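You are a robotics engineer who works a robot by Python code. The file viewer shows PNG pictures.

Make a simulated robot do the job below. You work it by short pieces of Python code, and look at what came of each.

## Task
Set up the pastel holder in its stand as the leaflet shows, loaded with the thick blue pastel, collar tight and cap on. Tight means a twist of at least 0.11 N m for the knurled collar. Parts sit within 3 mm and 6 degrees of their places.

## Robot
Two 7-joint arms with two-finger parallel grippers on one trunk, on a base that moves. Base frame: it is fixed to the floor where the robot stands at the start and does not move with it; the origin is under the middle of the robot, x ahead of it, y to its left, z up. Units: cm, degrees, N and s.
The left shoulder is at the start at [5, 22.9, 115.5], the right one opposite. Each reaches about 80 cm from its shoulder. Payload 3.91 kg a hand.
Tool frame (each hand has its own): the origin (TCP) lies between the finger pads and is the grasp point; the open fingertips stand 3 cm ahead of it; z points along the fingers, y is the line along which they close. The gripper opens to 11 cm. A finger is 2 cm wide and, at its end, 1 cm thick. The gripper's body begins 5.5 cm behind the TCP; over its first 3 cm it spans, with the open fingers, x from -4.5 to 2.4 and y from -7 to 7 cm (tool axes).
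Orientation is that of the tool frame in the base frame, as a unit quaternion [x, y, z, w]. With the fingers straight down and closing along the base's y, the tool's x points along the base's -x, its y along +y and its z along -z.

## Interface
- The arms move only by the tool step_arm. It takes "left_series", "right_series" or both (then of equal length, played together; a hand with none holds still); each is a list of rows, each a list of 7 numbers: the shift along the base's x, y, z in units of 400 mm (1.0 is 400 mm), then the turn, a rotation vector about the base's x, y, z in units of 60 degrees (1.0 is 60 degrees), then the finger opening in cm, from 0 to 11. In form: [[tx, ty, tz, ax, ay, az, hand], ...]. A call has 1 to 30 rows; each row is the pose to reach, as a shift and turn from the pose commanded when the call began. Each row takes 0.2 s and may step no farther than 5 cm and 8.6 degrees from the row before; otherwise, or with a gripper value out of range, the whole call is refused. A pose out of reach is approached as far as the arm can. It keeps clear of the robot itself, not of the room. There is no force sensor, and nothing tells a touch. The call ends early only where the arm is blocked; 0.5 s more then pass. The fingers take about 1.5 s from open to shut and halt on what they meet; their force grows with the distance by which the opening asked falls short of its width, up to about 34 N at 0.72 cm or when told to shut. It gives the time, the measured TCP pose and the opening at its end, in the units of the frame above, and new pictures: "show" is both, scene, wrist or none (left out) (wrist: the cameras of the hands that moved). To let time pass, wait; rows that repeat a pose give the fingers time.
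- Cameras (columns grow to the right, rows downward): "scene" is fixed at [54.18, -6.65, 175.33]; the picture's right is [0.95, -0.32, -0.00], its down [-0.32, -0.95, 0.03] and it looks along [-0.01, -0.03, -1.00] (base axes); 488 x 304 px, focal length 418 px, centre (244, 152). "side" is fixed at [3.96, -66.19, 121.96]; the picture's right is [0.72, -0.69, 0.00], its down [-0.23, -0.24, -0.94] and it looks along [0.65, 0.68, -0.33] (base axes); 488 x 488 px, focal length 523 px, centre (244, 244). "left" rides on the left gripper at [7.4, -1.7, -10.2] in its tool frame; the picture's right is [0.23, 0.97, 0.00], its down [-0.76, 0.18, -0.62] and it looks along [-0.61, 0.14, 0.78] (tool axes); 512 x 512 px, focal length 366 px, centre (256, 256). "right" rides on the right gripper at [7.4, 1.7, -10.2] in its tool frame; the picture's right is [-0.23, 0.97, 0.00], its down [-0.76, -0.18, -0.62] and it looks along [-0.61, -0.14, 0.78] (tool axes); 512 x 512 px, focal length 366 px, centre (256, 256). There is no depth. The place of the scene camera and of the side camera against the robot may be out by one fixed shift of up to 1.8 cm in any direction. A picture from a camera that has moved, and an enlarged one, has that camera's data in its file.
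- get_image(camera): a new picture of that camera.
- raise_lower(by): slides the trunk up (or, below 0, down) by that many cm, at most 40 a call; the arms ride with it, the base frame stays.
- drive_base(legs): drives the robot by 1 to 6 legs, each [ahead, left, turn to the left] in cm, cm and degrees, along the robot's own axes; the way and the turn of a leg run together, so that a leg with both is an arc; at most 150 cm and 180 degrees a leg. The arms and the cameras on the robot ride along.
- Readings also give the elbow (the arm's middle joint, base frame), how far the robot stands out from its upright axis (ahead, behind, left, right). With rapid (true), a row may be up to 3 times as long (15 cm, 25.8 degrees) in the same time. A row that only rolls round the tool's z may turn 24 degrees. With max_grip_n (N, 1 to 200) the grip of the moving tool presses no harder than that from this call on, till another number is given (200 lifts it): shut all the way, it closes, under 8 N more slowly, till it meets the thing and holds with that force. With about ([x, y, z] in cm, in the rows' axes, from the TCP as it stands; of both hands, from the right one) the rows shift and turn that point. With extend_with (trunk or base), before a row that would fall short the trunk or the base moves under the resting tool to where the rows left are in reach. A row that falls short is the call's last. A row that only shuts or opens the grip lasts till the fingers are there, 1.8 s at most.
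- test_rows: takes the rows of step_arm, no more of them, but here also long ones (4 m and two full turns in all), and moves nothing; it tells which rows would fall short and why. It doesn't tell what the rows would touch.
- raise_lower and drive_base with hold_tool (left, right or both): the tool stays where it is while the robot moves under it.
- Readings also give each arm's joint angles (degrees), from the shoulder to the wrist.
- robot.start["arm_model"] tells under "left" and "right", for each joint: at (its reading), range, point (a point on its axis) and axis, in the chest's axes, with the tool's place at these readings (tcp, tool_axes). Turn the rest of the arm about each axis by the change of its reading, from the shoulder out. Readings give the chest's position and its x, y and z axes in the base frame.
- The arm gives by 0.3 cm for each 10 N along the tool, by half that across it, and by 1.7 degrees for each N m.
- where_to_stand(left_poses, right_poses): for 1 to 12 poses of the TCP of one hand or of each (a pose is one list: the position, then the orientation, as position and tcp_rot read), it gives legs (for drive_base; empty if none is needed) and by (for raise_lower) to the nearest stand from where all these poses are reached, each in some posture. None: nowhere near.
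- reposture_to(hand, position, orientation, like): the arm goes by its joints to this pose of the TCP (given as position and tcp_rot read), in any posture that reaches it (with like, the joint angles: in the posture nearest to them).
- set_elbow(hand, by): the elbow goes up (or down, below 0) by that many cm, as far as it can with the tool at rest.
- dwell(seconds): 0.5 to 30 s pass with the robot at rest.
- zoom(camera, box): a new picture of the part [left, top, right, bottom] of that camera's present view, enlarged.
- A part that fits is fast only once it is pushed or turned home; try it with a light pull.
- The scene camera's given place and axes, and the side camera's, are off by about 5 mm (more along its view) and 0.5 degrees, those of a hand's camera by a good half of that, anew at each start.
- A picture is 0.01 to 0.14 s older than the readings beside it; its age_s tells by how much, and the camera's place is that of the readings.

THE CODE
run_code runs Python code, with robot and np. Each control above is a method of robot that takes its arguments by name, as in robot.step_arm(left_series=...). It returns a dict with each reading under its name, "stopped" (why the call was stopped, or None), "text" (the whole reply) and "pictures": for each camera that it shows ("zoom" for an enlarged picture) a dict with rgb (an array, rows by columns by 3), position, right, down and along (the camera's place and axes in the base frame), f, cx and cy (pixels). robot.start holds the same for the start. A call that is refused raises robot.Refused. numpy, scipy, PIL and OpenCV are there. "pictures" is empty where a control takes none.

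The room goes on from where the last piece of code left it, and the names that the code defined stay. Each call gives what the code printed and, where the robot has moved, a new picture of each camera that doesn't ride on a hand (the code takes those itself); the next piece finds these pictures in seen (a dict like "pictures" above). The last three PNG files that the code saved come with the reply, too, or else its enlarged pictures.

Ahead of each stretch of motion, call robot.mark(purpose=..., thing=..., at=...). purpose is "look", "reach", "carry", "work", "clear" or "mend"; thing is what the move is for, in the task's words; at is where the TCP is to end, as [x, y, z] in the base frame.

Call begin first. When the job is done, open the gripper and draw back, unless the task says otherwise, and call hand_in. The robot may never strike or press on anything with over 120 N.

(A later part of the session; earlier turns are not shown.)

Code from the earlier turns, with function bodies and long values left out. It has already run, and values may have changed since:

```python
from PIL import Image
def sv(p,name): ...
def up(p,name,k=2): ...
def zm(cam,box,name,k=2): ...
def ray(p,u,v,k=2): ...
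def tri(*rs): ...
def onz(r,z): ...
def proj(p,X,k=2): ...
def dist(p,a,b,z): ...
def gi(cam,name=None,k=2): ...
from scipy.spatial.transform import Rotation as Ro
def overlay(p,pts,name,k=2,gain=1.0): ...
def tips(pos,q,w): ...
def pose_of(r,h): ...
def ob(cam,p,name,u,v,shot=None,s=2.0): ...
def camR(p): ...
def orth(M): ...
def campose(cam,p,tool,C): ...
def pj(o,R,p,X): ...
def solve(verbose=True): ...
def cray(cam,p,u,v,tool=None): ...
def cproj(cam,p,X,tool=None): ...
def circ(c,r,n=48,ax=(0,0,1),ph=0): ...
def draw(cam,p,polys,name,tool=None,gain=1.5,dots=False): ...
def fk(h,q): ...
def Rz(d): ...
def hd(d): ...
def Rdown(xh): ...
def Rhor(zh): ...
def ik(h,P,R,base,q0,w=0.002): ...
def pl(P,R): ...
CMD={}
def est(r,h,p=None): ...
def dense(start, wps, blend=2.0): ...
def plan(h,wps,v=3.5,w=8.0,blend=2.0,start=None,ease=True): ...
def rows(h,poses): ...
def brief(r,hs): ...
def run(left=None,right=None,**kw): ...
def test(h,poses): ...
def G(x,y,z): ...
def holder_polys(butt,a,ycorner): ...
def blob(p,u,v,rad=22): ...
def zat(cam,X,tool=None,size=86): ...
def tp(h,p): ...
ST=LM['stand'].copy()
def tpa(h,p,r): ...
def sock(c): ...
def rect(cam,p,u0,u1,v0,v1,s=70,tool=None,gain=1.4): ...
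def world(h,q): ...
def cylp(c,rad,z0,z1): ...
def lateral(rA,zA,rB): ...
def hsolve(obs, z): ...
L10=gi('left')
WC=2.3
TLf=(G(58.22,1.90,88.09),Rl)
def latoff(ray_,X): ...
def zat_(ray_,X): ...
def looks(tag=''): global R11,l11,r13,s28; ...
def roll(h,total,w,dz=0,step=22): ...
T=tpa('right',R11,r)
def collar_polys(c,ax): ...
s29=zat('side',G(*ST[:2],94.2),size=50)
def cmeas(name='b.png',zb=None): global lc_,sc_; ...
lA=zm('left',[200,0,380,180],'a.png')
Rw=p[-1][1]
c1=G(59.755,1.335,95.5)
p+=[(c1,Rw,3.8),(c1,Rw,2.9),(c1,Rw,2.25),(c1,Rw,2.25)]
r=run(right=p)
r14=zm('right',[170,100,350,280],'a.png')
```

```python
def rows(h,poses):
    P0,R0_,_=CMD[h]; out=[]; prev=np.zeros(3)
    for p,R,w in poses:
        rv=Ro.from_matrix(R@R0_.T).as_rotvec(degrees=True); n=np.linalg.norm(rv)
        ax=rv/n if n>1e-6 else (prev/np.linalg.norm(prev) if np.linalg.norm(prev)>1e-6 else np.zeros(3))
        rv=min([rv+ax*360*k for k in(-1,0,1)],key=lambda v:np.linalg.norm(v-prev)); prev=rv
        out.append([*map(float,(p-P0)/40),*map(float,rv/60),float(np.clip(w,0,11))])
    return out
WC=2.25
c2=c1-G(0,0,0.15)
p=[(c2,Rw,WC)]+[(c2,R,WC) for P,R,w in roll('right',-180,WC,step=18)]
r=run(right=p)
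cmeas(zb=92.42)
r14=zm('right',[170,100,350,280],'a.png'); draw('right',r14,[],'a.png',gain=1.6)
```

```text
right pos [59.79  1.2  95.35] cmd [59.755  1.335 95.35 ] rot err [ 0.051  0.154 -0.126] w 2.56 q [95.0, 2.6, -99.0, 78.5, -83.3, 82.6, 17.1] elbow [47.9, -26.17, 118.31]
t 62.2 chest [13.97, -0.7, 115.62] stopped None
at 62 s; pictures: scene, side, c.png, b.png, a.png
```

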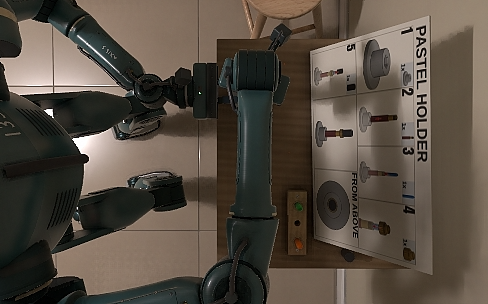

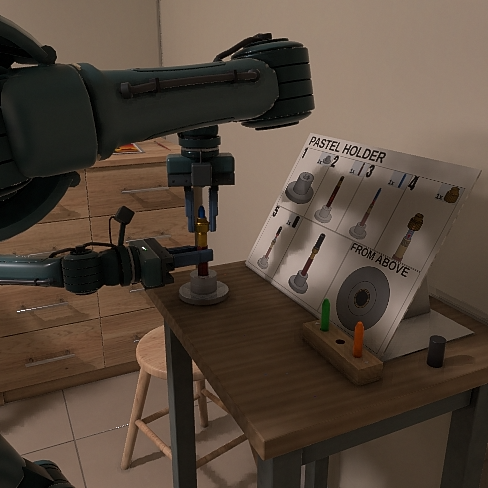

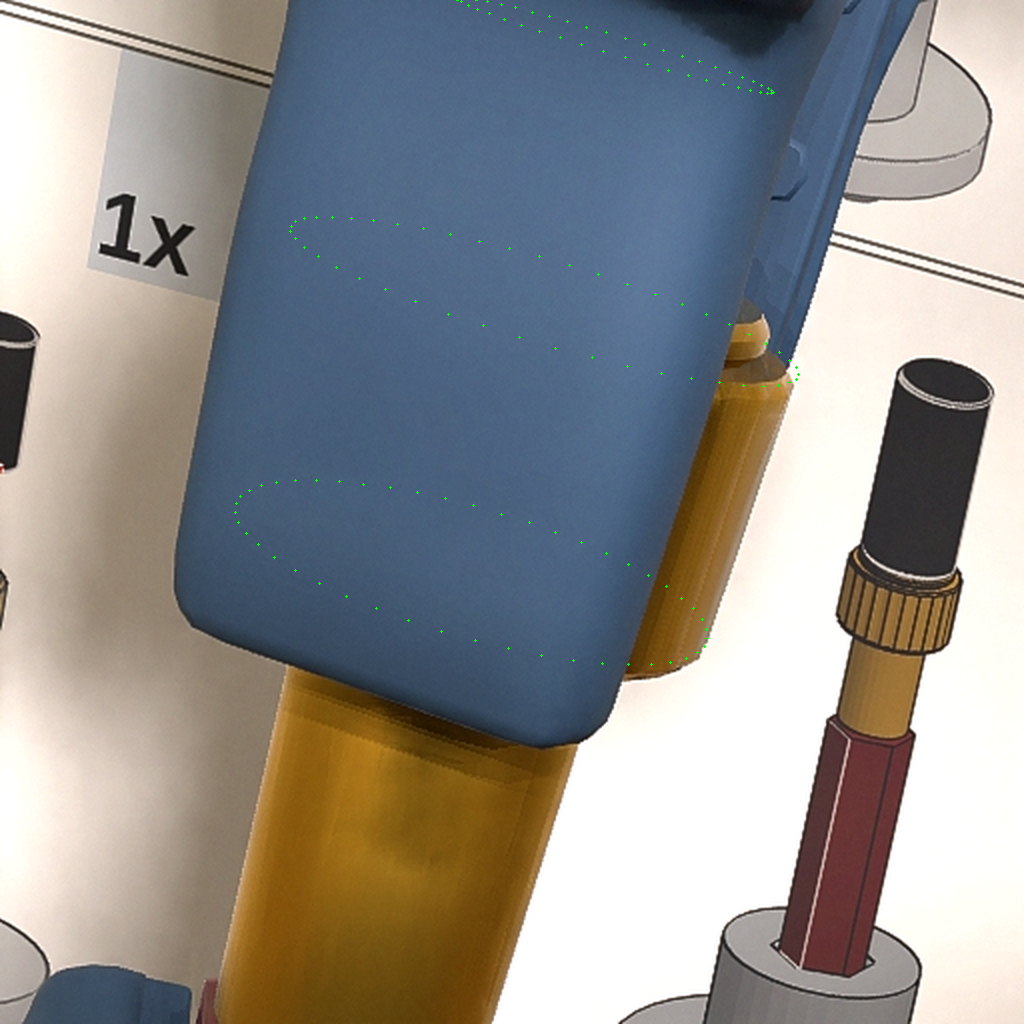

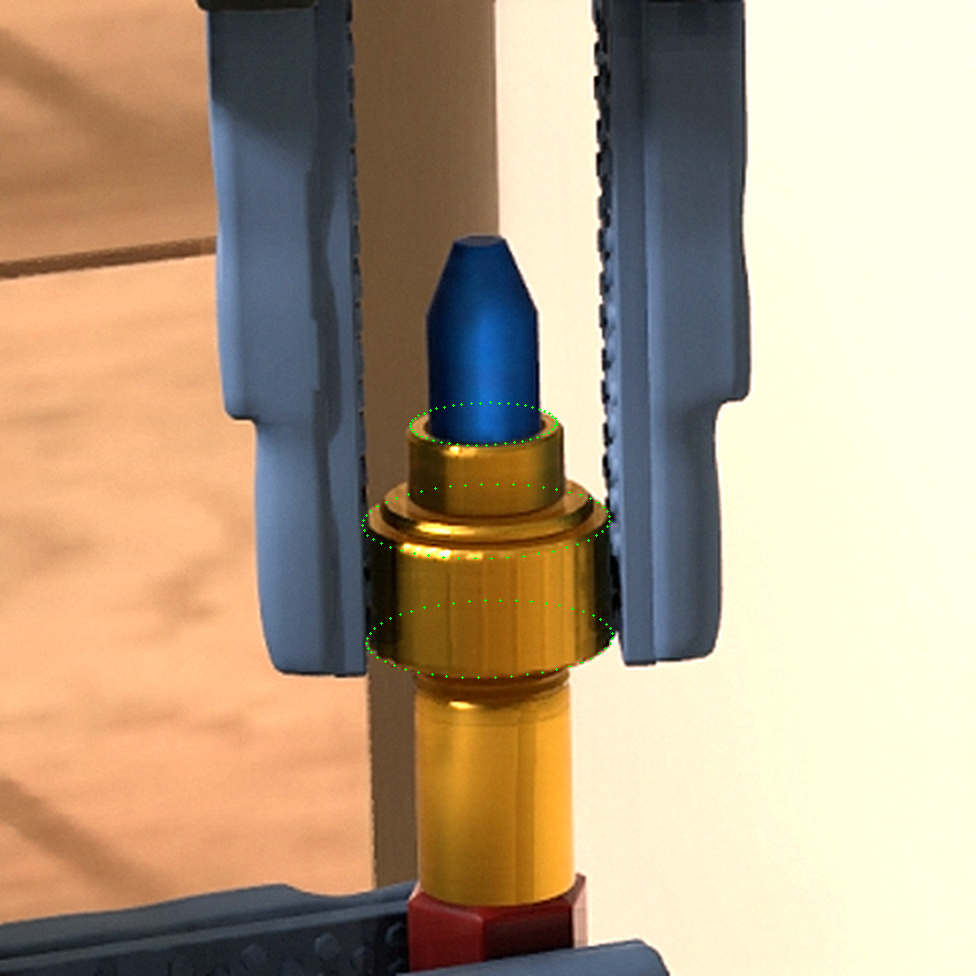

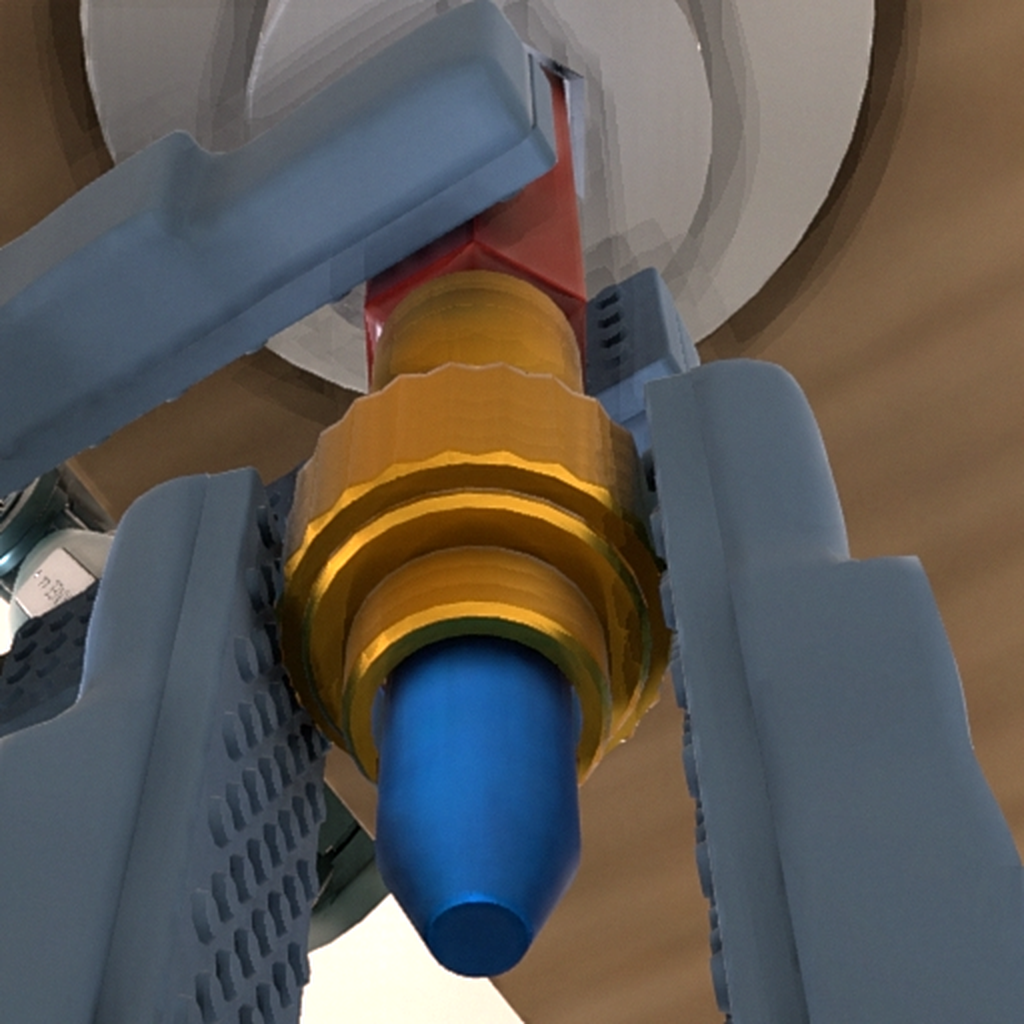

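```python
XY=G(59.72,1.29,0); R233=Rdown(233)
def cheight(p):
    # height of the knurl's lower edge in the left hand's view, from the brass outline right of the finger
    a=np.asarray(p['rgb']).astype(float); return a
def stroke(z,w,deg=330,look=True):
    P,R,_=CMD['right']; back=(233-np.degrees(np.arctan2(R[1,0],R[0,0])))%360
    c=XY+G(0,0,z)
    p=[(P,R,3.6)]+roll('right',back,3.6,step=23)
    Rw=p[-1][1]; p+=[(c,Rw,3.0),(c,Rw,w),(c,Rw,w)]
    r=run(right=p)
    if r['stopped']: return r
    pic=zm('left',[200,0,380,180],'a.png'); draw('left',pic,collar_polys(G(*ST[:2],92.42),(0,0,1)),'a.png',TLf,gain=1.9,dots=True)
    PRE.append((pic,robot.zoom(camera='right',box=[170,100,350,280])['pictures']['zoom']))
    c=c-G(0,0,0.08)
    q=roll('right',-(deg-6),w,step=22)
    p=[(c,Rz(-6)@Rw,w)]+[(c,Rz(-6)@R_,w) for _,R_,_ in q]
    return run(right=p)
PRE=[]
p=roll('right',-150,WC,step=20); r=run(right=p)
r=stroke(95.36,2.33)
cmeas(zb=92.42)
```

```text
right pos [59.82  1.27 95.34] cmd [59.755  1.335 95.35 ] rot err [ 0.01   0.162 -0.132] w 2.56 q [99.5, 1.5, -105.2, 78.4, -77.3, 77.7, 166.3] elbow [47.41, -25.67, 120.45]
t 64.3 chest [13.95, -0.58, 115.78] stopped None
right pos [59.81  1.22 95.34] cmd [59.72  1.29 95.36] rot err [ 0.     0.    -0.126] w 2.64 q [91.3, 3.0, -95.2, 78.6, -87.7, 85.3, -162.5] elbow [47.76, -26.17, 116.64]
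t 69.5 chest [13.97, -0.67, 116.29] stopped None
right pos [59.69  1.26 95.26] cmd [59.72  1.29 95.28] rot err [0.086 0.076 0.029] w 2.64 q [98.9, 1.9, -105.0, 78.9, -78.1, 77.4, 166.5] elbow [47.56, -25.76, 120.17]
t 73.9 chest [14.0, -0.59, 116.06] stopped None
at 74 s; pictures: scene, side, a.png, c.png, b.png
```

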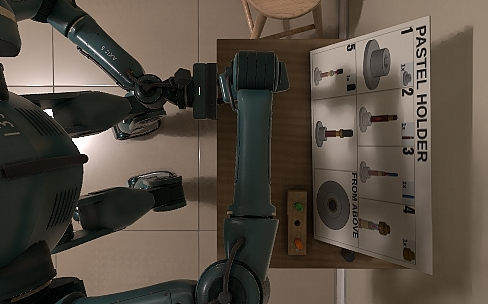

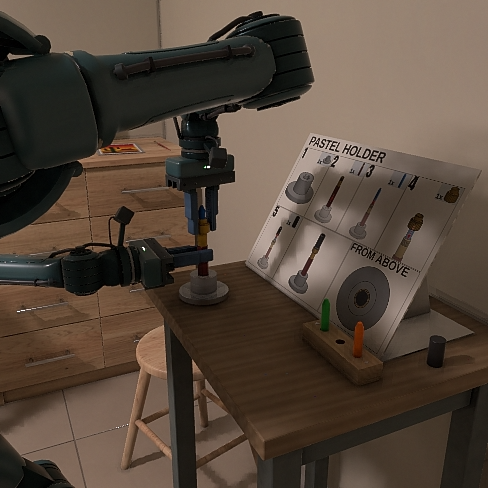

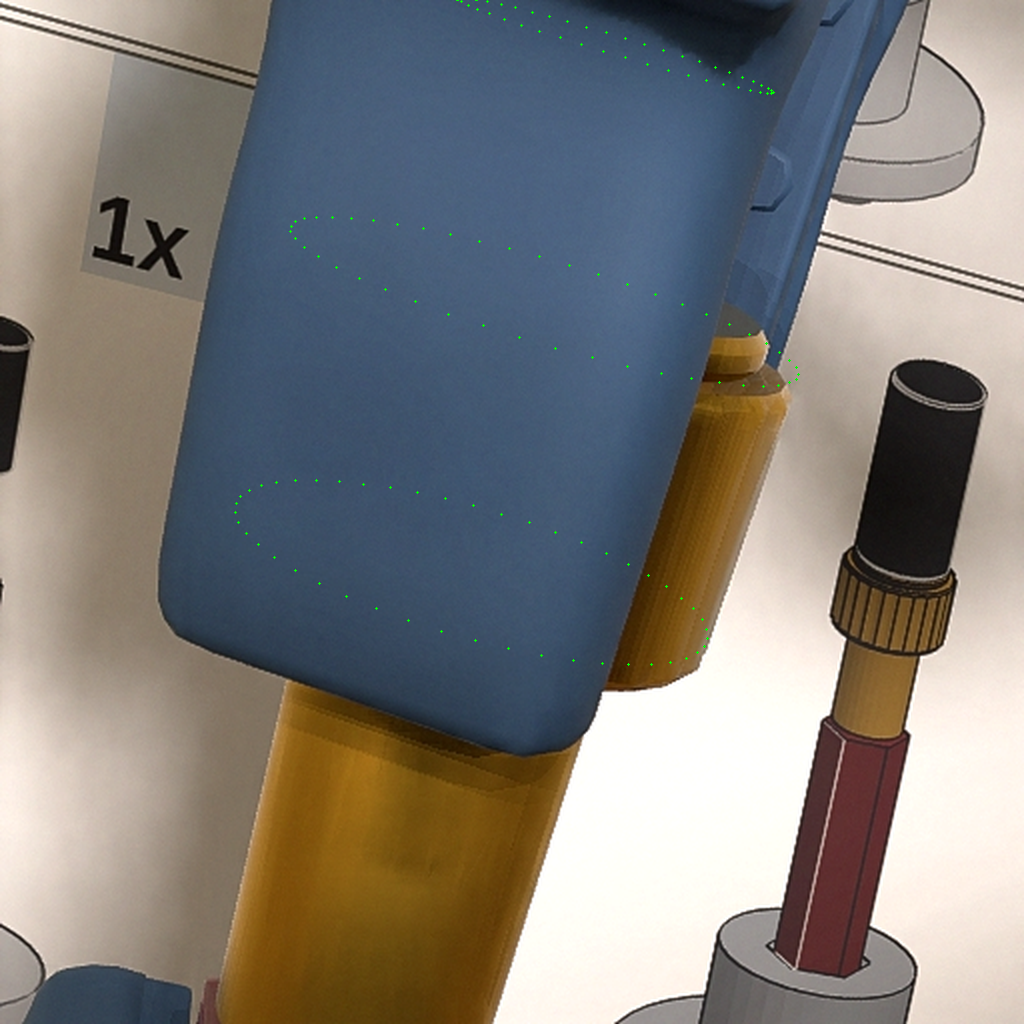

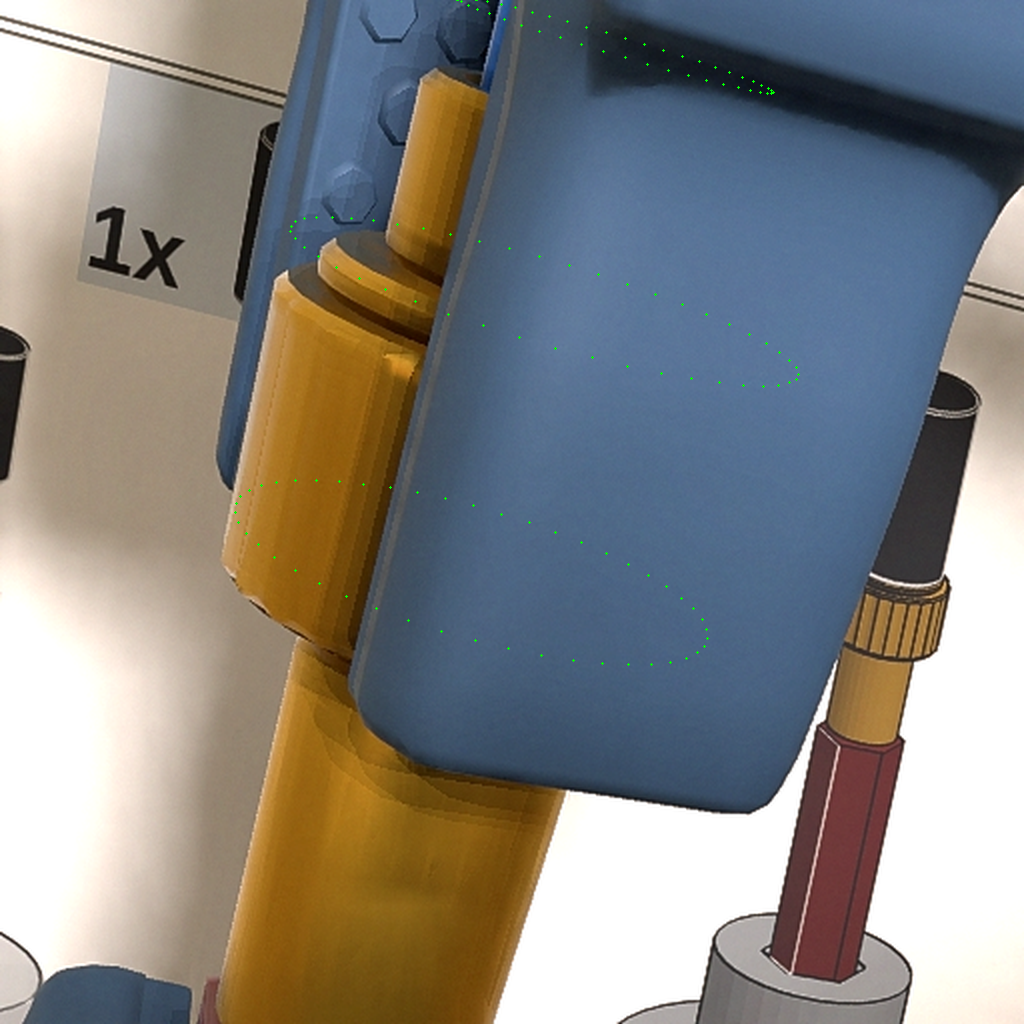

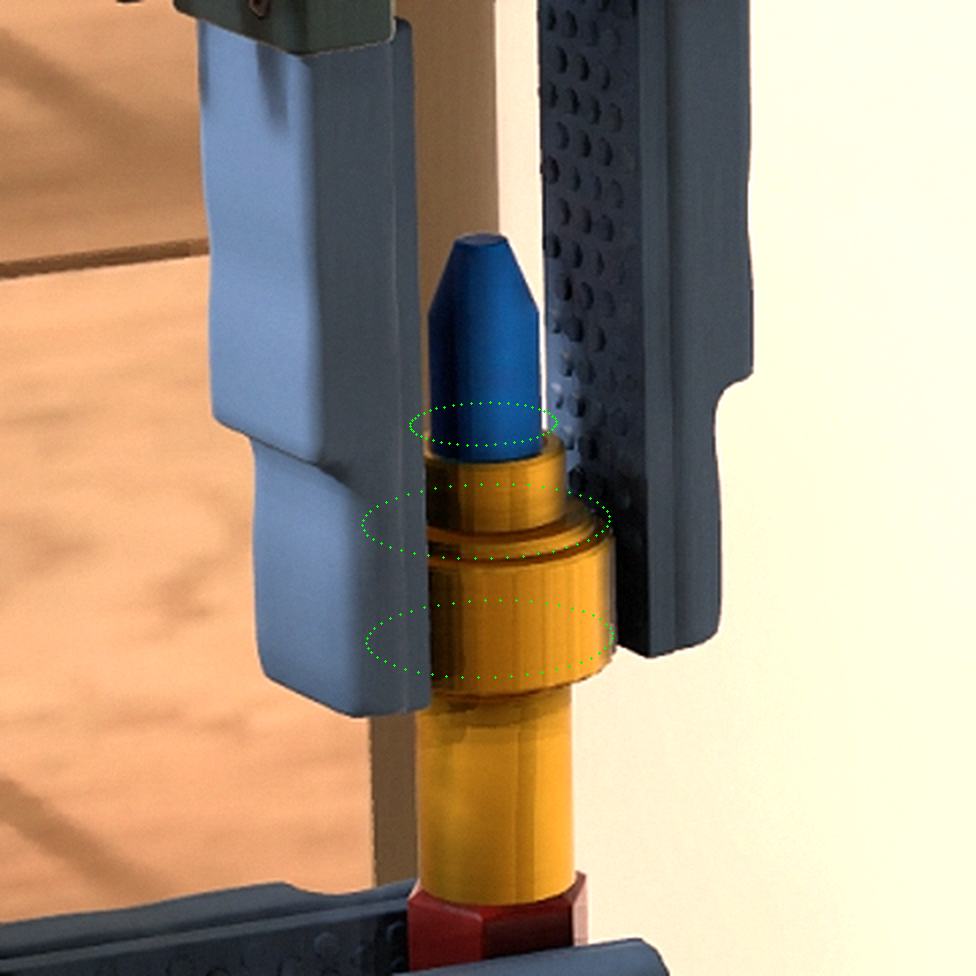

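```python
def stroke(z,w,deg=330,dz=0.16):
    P,R,_=CMD['right']; back=(233-np.degrees(np.arctan2(R[1,0],R[0,0])))%360
    c=XY+G(0,0,z)
    p=[(P,R,3.6)]+roll('right',back,3.6,step=23)
    Rw=p[-1][1]; p+=[(c,Rw,3.0),(c,Rw,w),(c,Rw,w)]
    r=run(right=p)
    if r['stopped']: return r
    pic=zm('left',[200,0,380,180],'a.png'); draw('left',pic,collar_polys(G(*ST[:2],92.42),(0,0,1)),'a.png',TLf,gain=1.9,dots=True)
    PRE.append((pic,robot.zoom(camera='right',box=[170,100,350,280])['pictures']['zoom']))
    c=c-G(0,0,dz)
    q=roll('right',-(deg-6),w,step=22)
    p=[(c,Rz(-6)@Rw,w)]+[(c,Rz(-6)@R_,w) for _,R_,_ in q]
    return run(right=p)
r=stroke(95.22,2.35)
cmeas(zb=92.42)
```

```text
right pos [59.71  1.3  95.31] cmd [59.72  1.29 95.22] rot err [ 0.     0.    -0.024] w 2.53 q [91.1, 3.1, -94.6, 78.8, -88.1, 85.7, -162.4] elbow [47.82, -26.37, 116.41]
t 79.5 chest [14.0, -0.59, 116.07] stopped None
right pos [59.82  1.24 95.04] cmd [59.72  1.29 95.06] rot err [-0.086 -0.076  0.191] w 2.52 q [98.1, 1.9, -104.1, 78.8, -79.2, 78.3, 166.7] elbow [47.64, -25.8, 119.78]
t 83.9 chest [13.97, -0.55, 115.83] stopped None
at 84 s; pictures: scene, side, a.png, c.png, b.png
```

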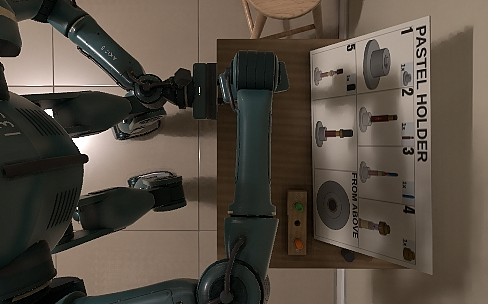

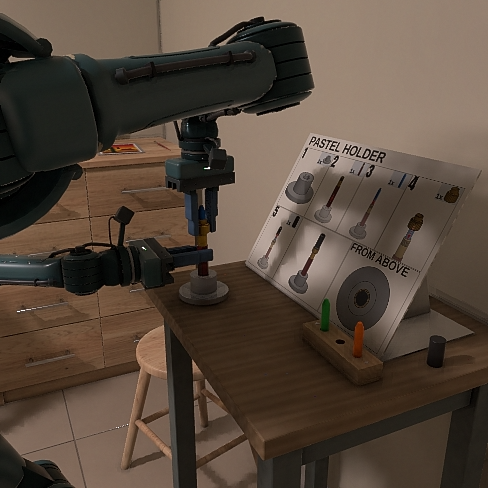

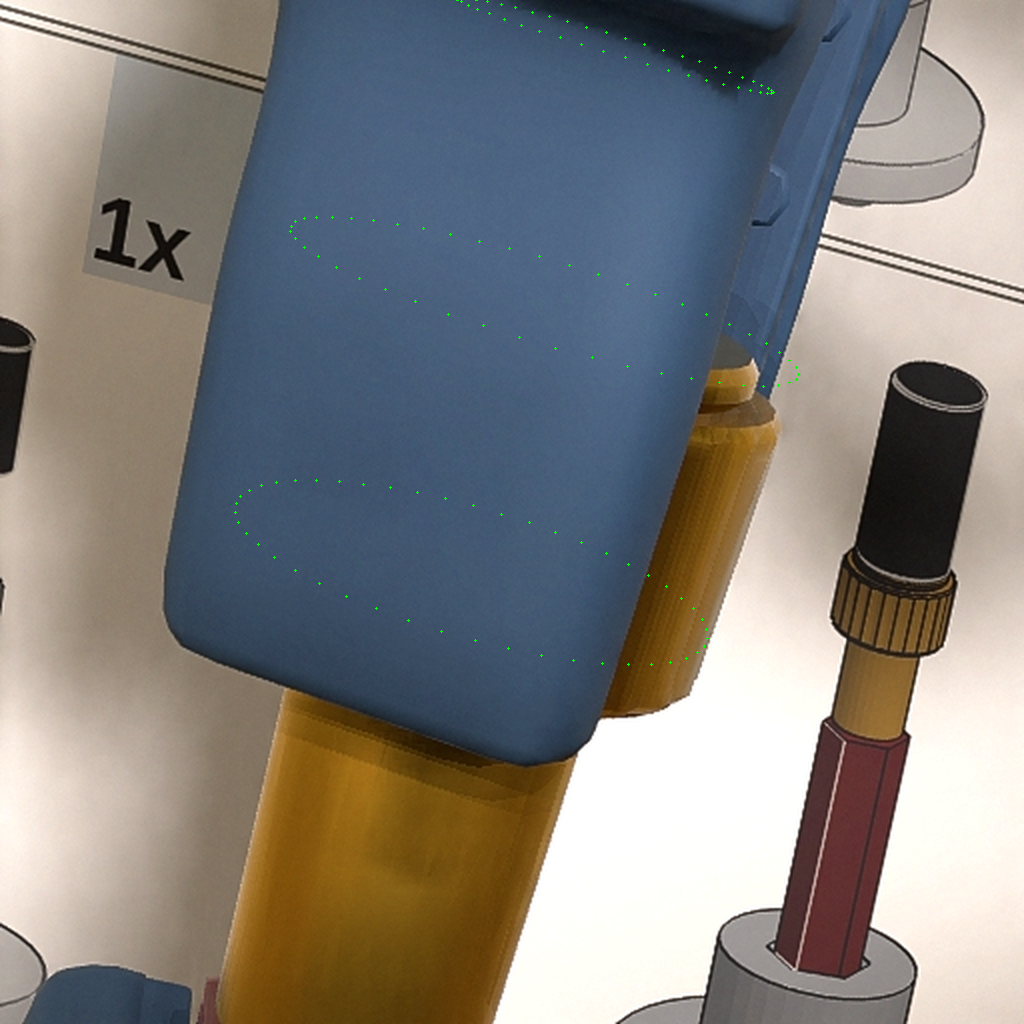

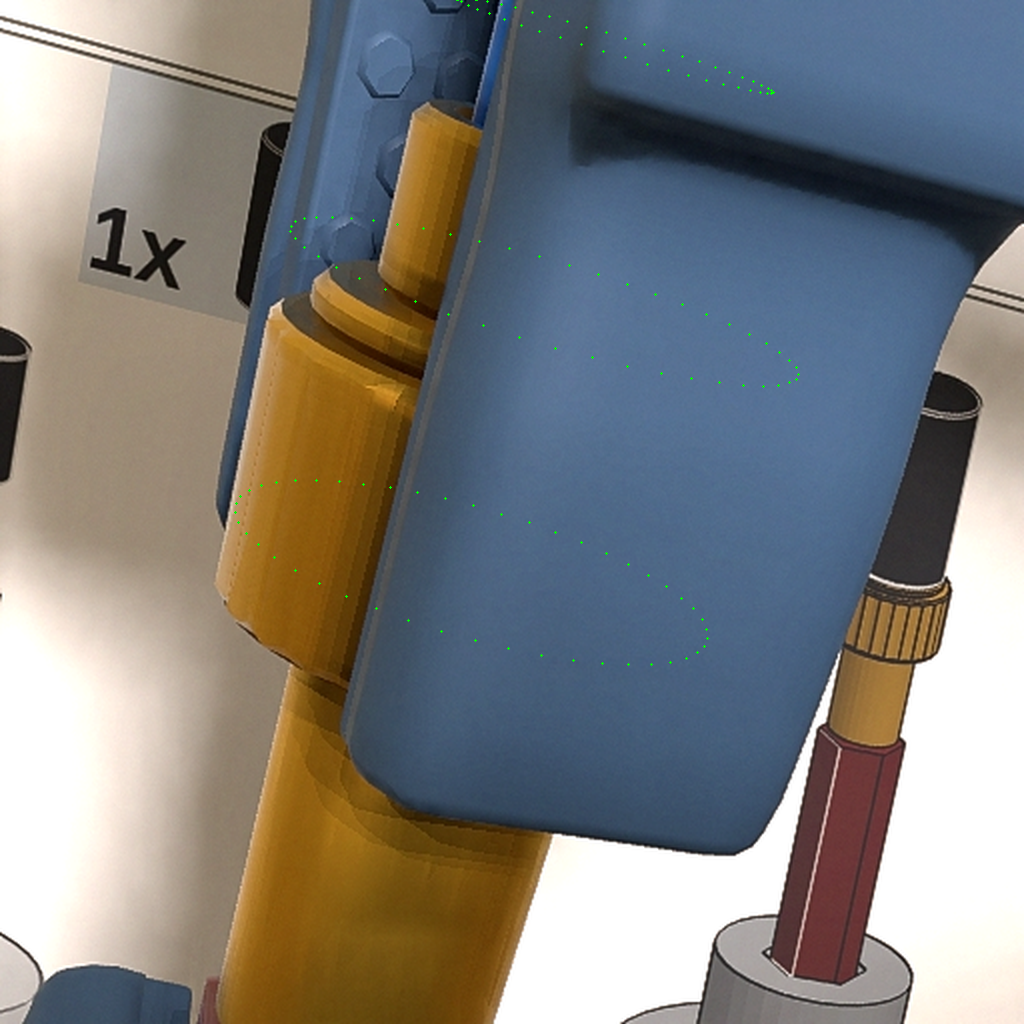

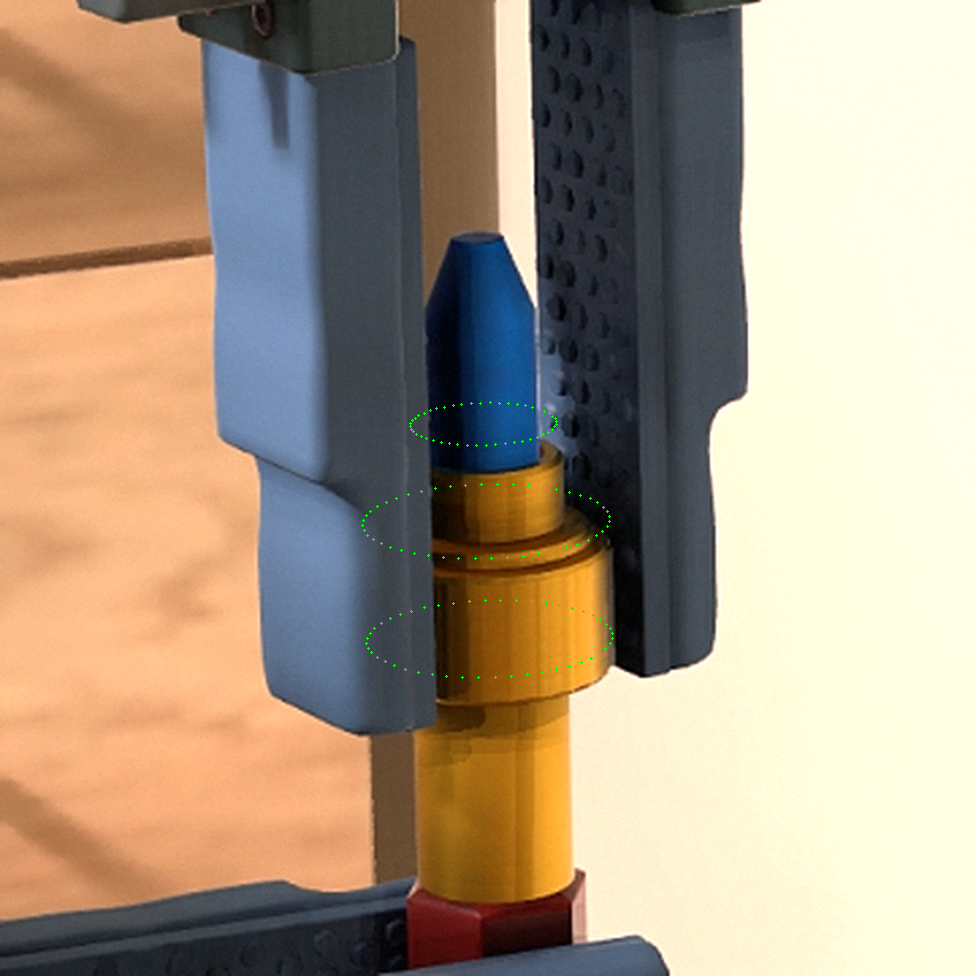

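```python
def stroke(z,w,deg=330,dz=0.16,F=14):
    P,R,_=CMD['right']; back=(233-np.degrees(np.arctan2(R[1,0],R[0,0])))%360
    c=XY+G(0,0,z)
    p=[(P,R,3.6)]+roll('right',back,3.6,step=23)
    Rw=p[-1][1]; p+=[(c,Rw,3.0),(c,Rw,w),(c,Rw,w)]
    r=run(right=p,max_grip_n=F)
    if r['stopped']: return r
    pic=zm('left',[200,0,380,180],'a.png'); draw('left',pic,collar_polys(G(*ST[:2],92.42),(0,0,1)),'a.png',TLf,gain=1.9,dots=True)
    PRE.append((pic,robot.zoom(camera='right',box=[170,100,350,280])['pictures']['zoom']))
    c=c-G(0,0,dz)
    q=roll('right',-(deg-6),w,step=20)
    p=[(c,Rz(-6)@Rw,w)]+[(c,Rz(-6)@R_,w) for _,R_,_ in q]
    return run(right=p)
r=stroke(95.06,2.1)
cmeas(zb=92.42)
```

```text
right pos [59.69  1.28 95.03] cmd [59.72  1.29 95.06] rot err [-0.154  0.051  0.13 ] w 2.59 q [90.9, 3.1, -94.5, 78.7, -88.2, 85.9, -162.6] elbow [48.04, -26.35, 116.33]
t 89.7 chest [13.97, -0.55, 115.83] stopped None
right pos [59.72  1.28 94.85] cmd [59.72  1.29 94.9 ] rot err [-0.172 -0.152 -0.218] w 2.63 q [98.0, 1.9, -104.0, 79.0, -79.5, 78.2, 167.1] elbow [47.58, -25.5, 119.85]
t 94.0 chest [14.03, -0.55, 115.92] stopped None
at 94 s; pictures: scene, side, a.png, c.png, b.png
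```

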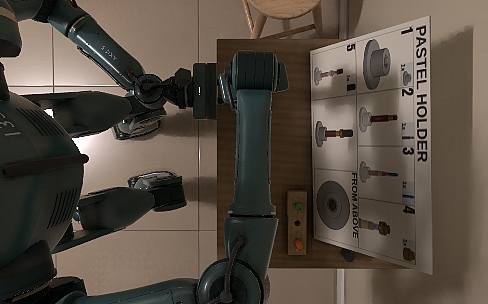

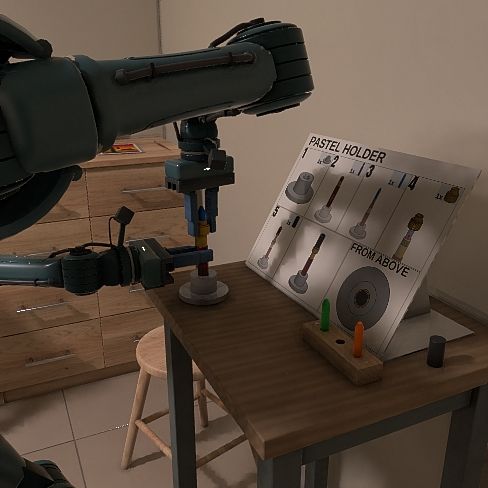

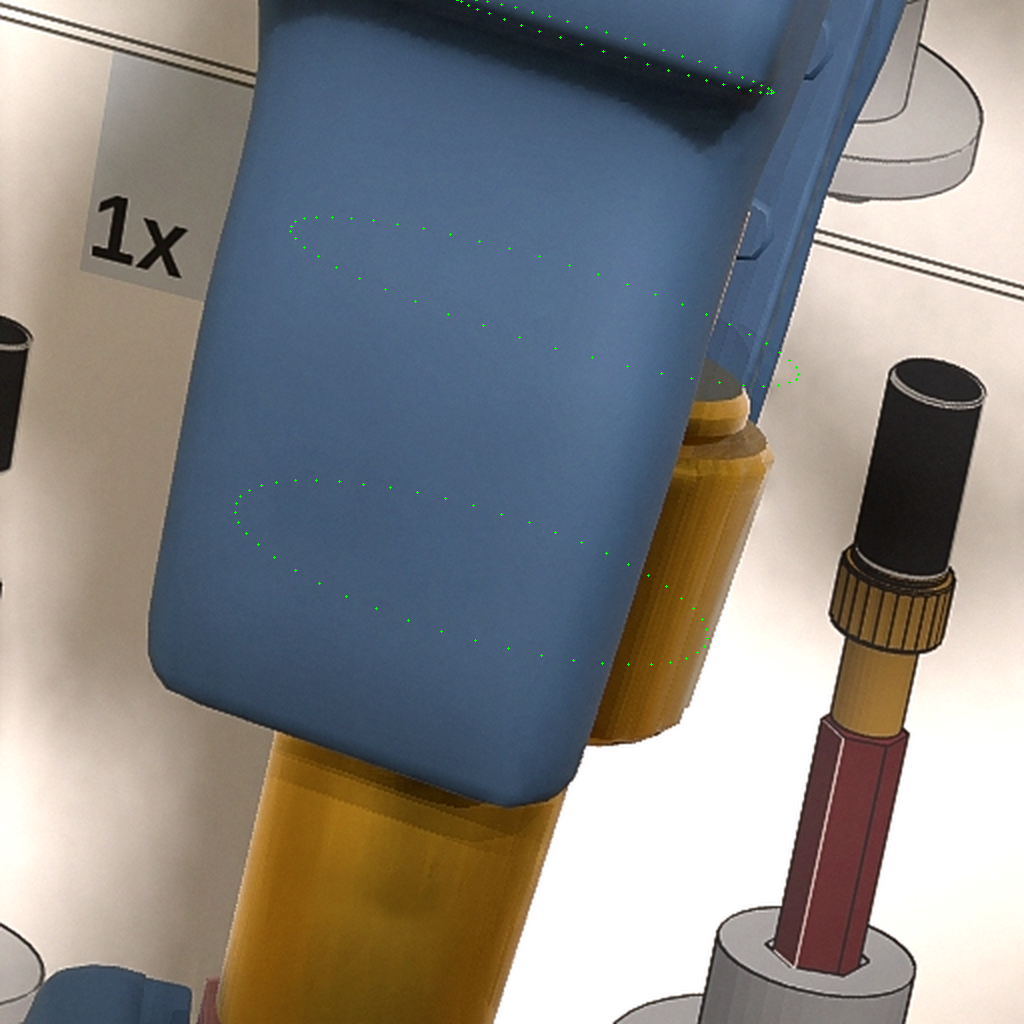

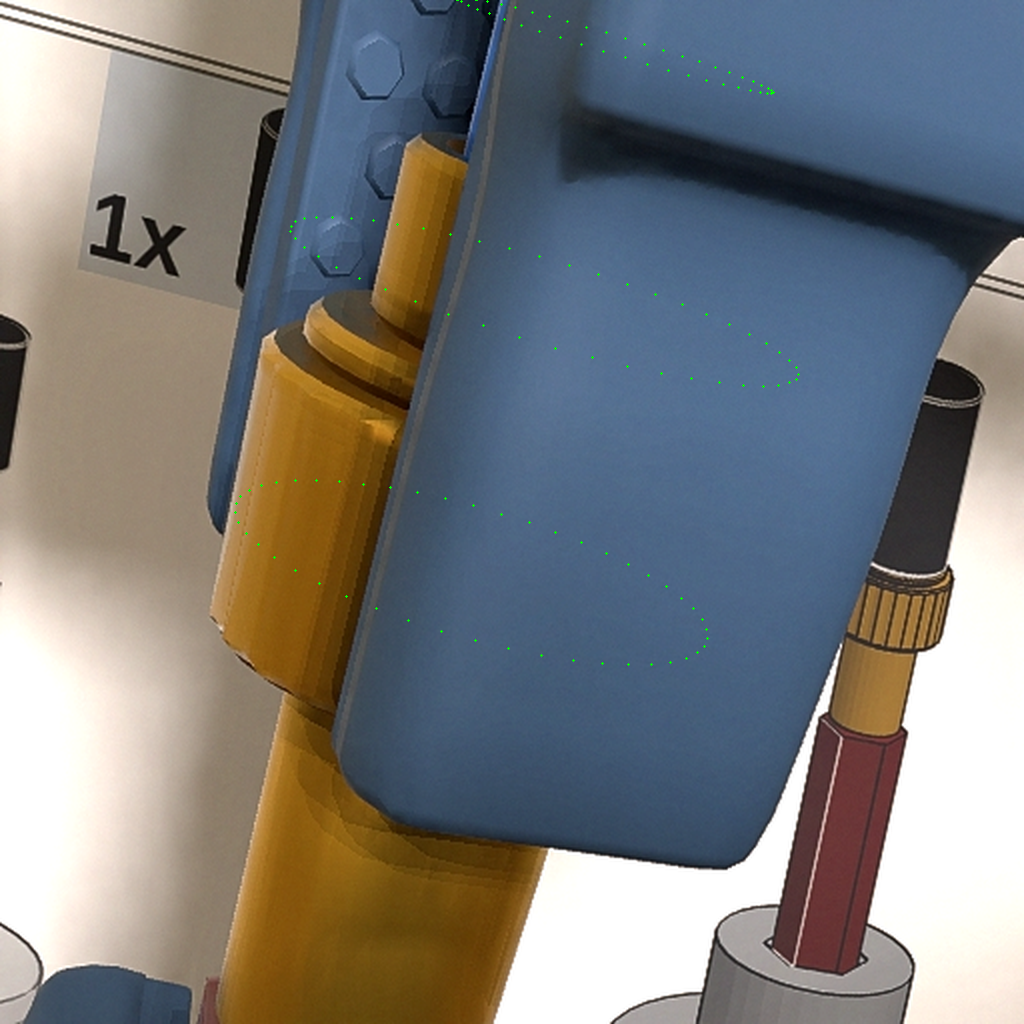

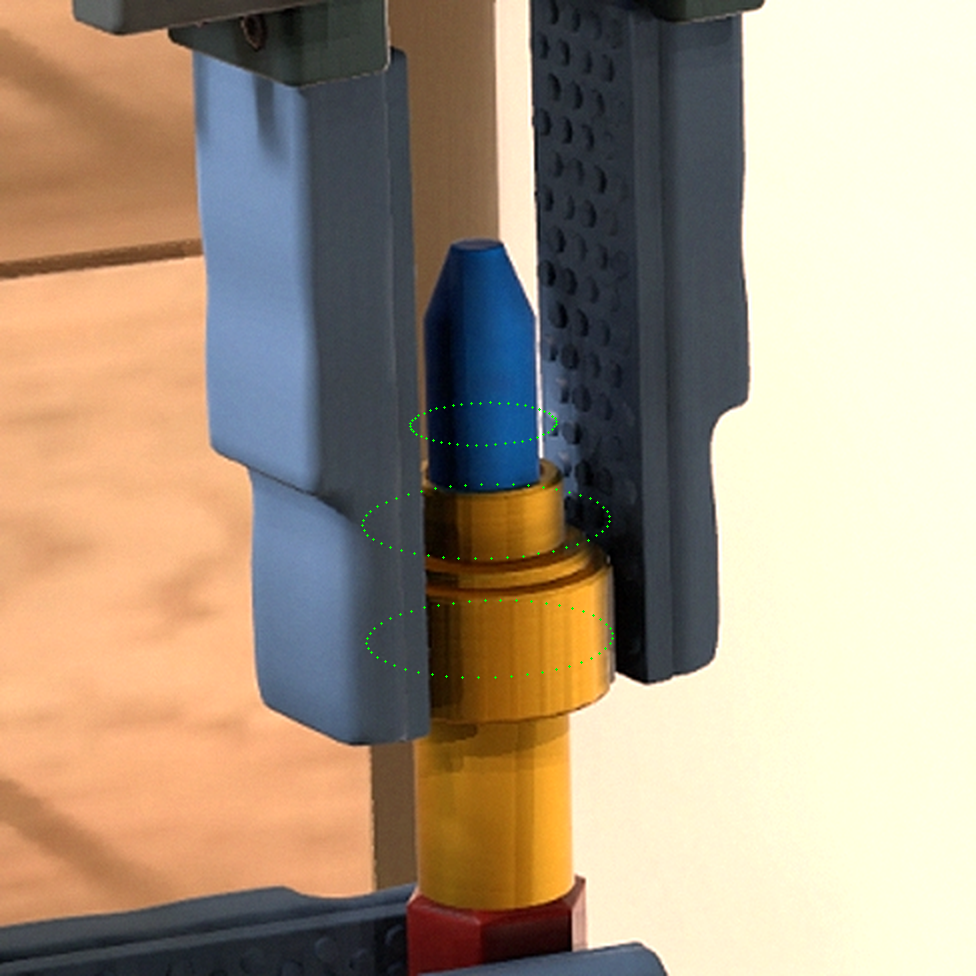

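```python
lc_prev=lc_
r=stroke(94.92,2.1,deg=150,dz=0.1)
cmeas(zb=92.42)
def rimg(): return robot.zoom(camera='right',box=[170,100,350,280])['pictures']['zoom']
rB=rimg()
def sbs(ps,box,name,gain=1.7,k=4):
    ims=[np.clip(np.asarray(p['rgb'])[box[1]:box[3],box[0]:box[2]].astype(float)*gain,0,255).astype(np.uint8) for p in ps]
    im=Image.fromarray(np.vstack(ims) if ims[0].shape[1]>ims[0].shape[0] else np.hstack(ims)); im.resize((im.width*k,im.height*k),Image.LANCZOS).save(name)
sbs([PRE[-1][1],rB],(120,160,360,280),'a.png')
sbs([lc_prev,lc_],(95,120,215,370),'b.png')
```

```text
right pos [59.74  1.3  94.85] cmd [59.72  1.29 94.92] rot err [-0.205  0.154  0.233] w 2.63 q [90.9, 2.9, -94.8, 78.5, -88.1, 85.8, -162.7] elbow [47.55, -26.04, 116.45]
t 99.1 chest [14.03, -0.55, 115.92] stopped None
right pos [59.72  1.25 94.89] cmd [59.72  1.29 94.82] rot err [ 0.152 -0.172  0.353] w 2.48 q [91.9, 3.0, -96.8, 79.1, -87.0, 83.7, -12.5] elbow [47.82, -26.16, 117.08]
t 101.7 chest [13.95, -0.61, 116.1] stopped None
at 102 s; pictures: scene, side, c.png, a.png, b.png
```

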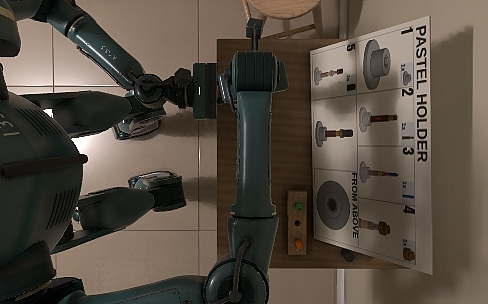

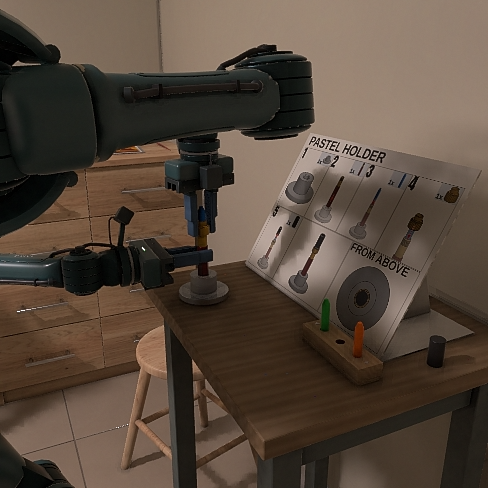

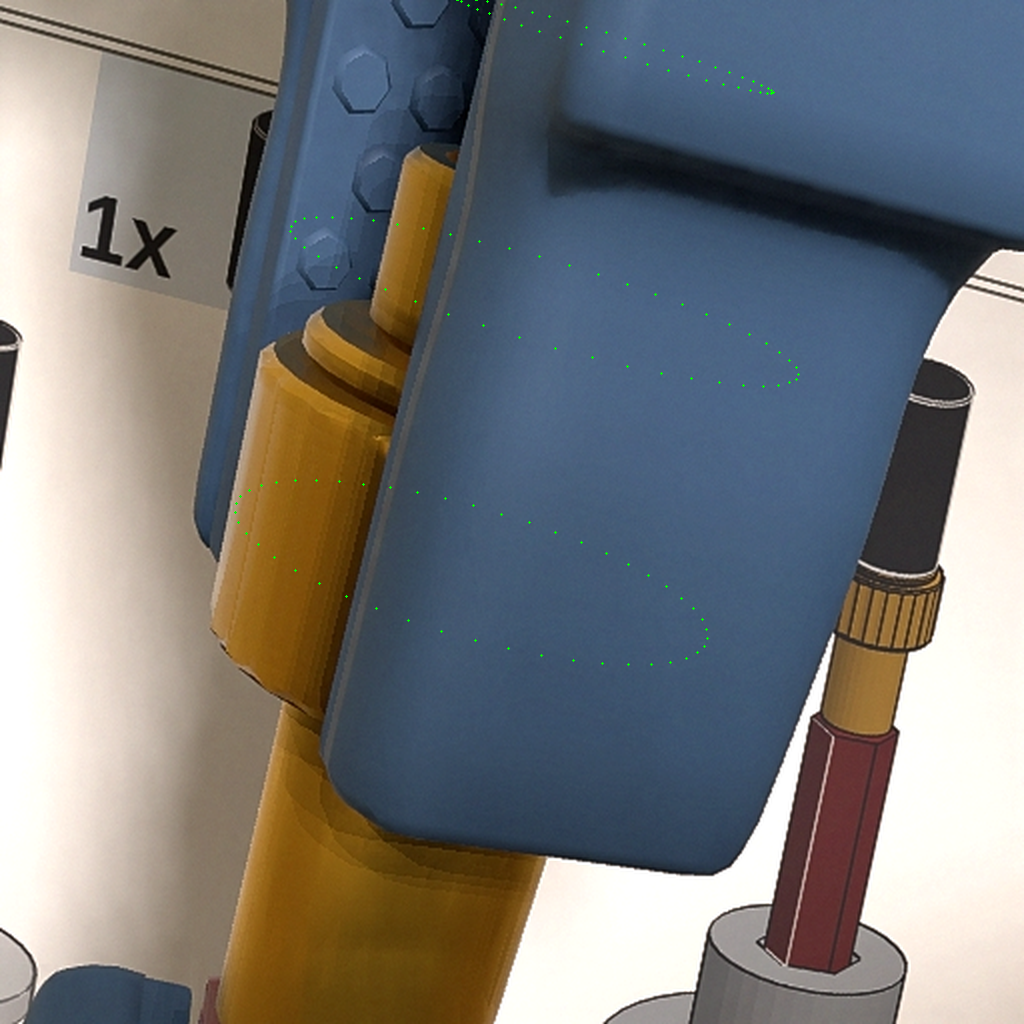

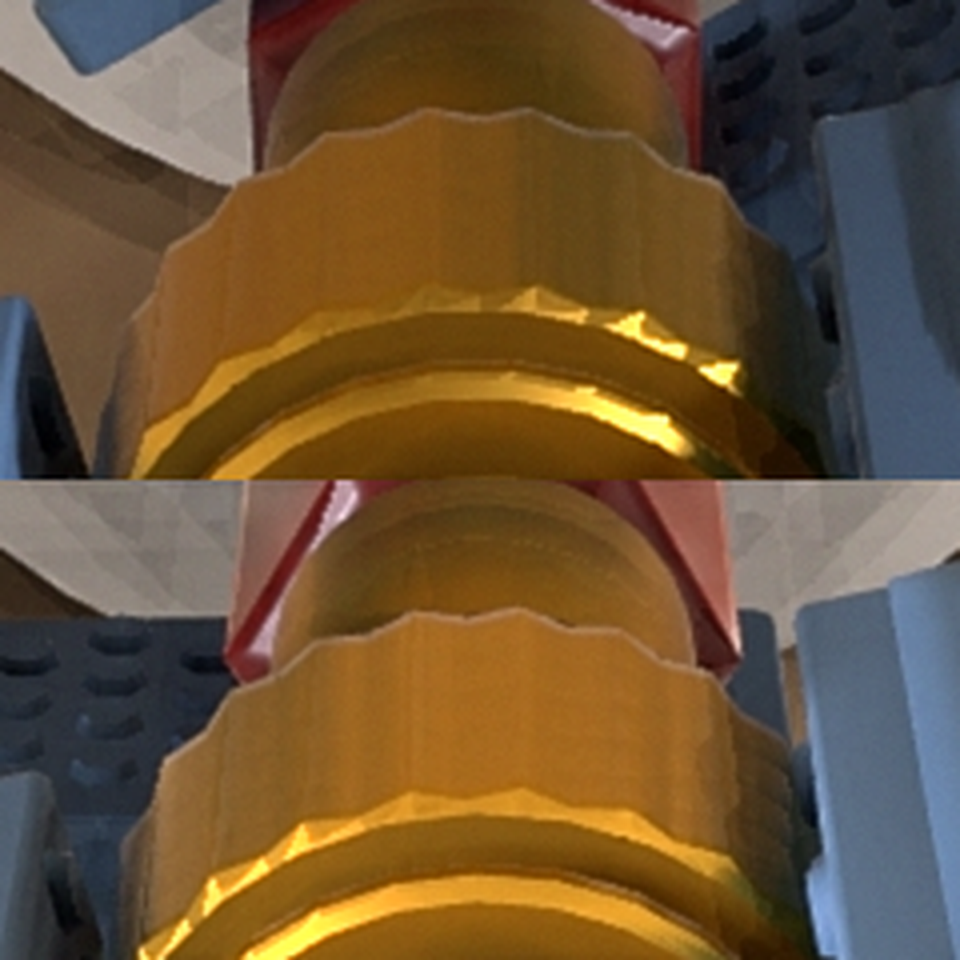

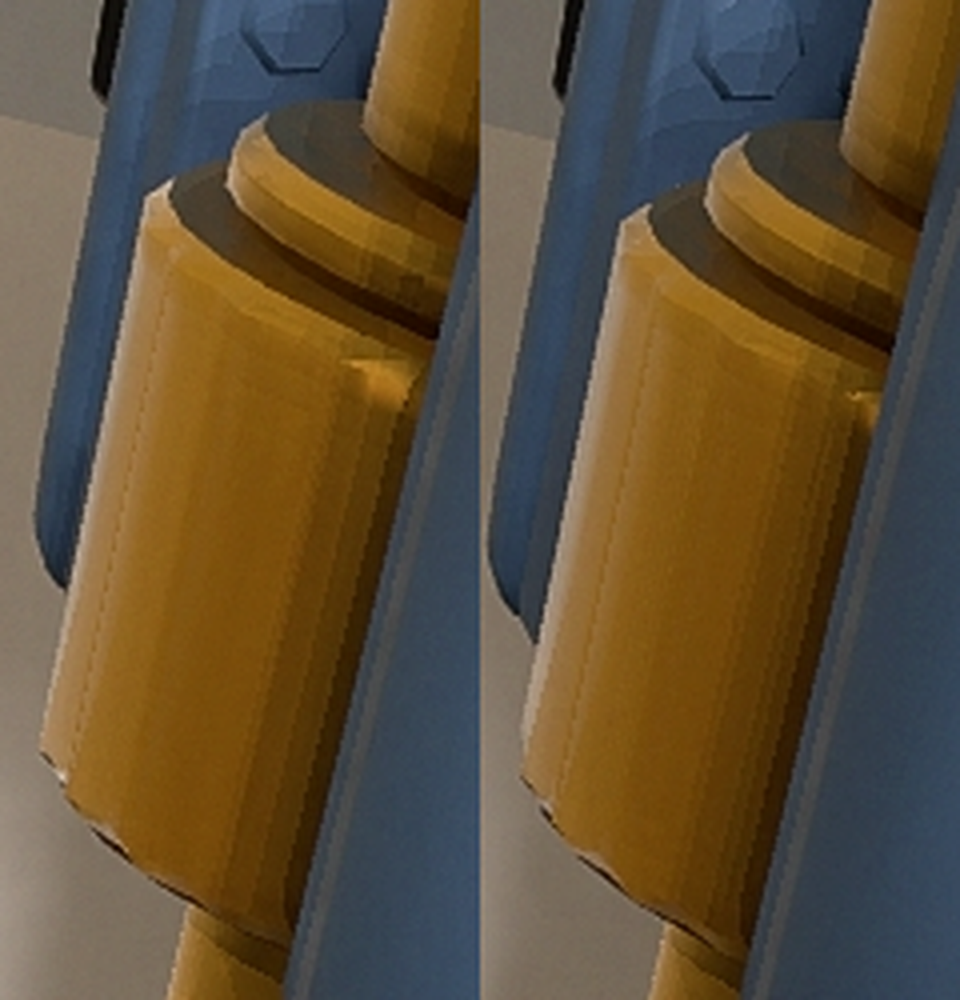

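```python
lc_prev=lc_
def rfull(): return gi('right')
fA=rfull(); lfA=gi('left')
p=roll('right',-37.5,2.1,step=8)
r=run(right=p)
lc_=robot.zoom(camera='left',box=[200,0,380,180])['pictures']['zoom']; rC=rimg(); fB=rfull(); lfB=gi('left')
sbs([rB,rC],(120,160,360,280),'a.png')
draw('left',lc_,collar_polys(G(*ST[:2],92.42),(0,0,1)),'c.png',TLf,gain=1.9,dots=True)
t13=zat('side',ST+G(0,0,3),size=100); draw('side',t13,sock(ST),'b.png')
for pic in (fA,fB): print(np.degrees(np.arctan2(*tp('right',pic)[1][1::-1,0])))
for pic in (L10,lfA,lfB): print(np.degrees(np.arctan2(*tp('left',pic)[1][1::-1,2])))
print(r['left_joint angles'],r['left_width'])
```

```text
right pos [59.75  1.37 94.76] cmd [59.72  1.29 94.82] rot err [ 0.044 -0.106 -0.066] w 2.58 q [93.2, 2.8, -97.9, 78.8, -85.4, 83.0, 25.0] elbow [47.84, -26.17, 117.33]
t 103.3 chest [13.99, -0.61, 115.81] stopped None
83.31877705887793
45.55267394261052
-18.933102755423917
-19.17234645975333
-18.93211089796168
[3.0, 26.2, -51.2, 114.5, -65.5, -41.8, -97.8] 1.72
at 103 s; pictures: scene, side, a.png, c.png, b.png
```

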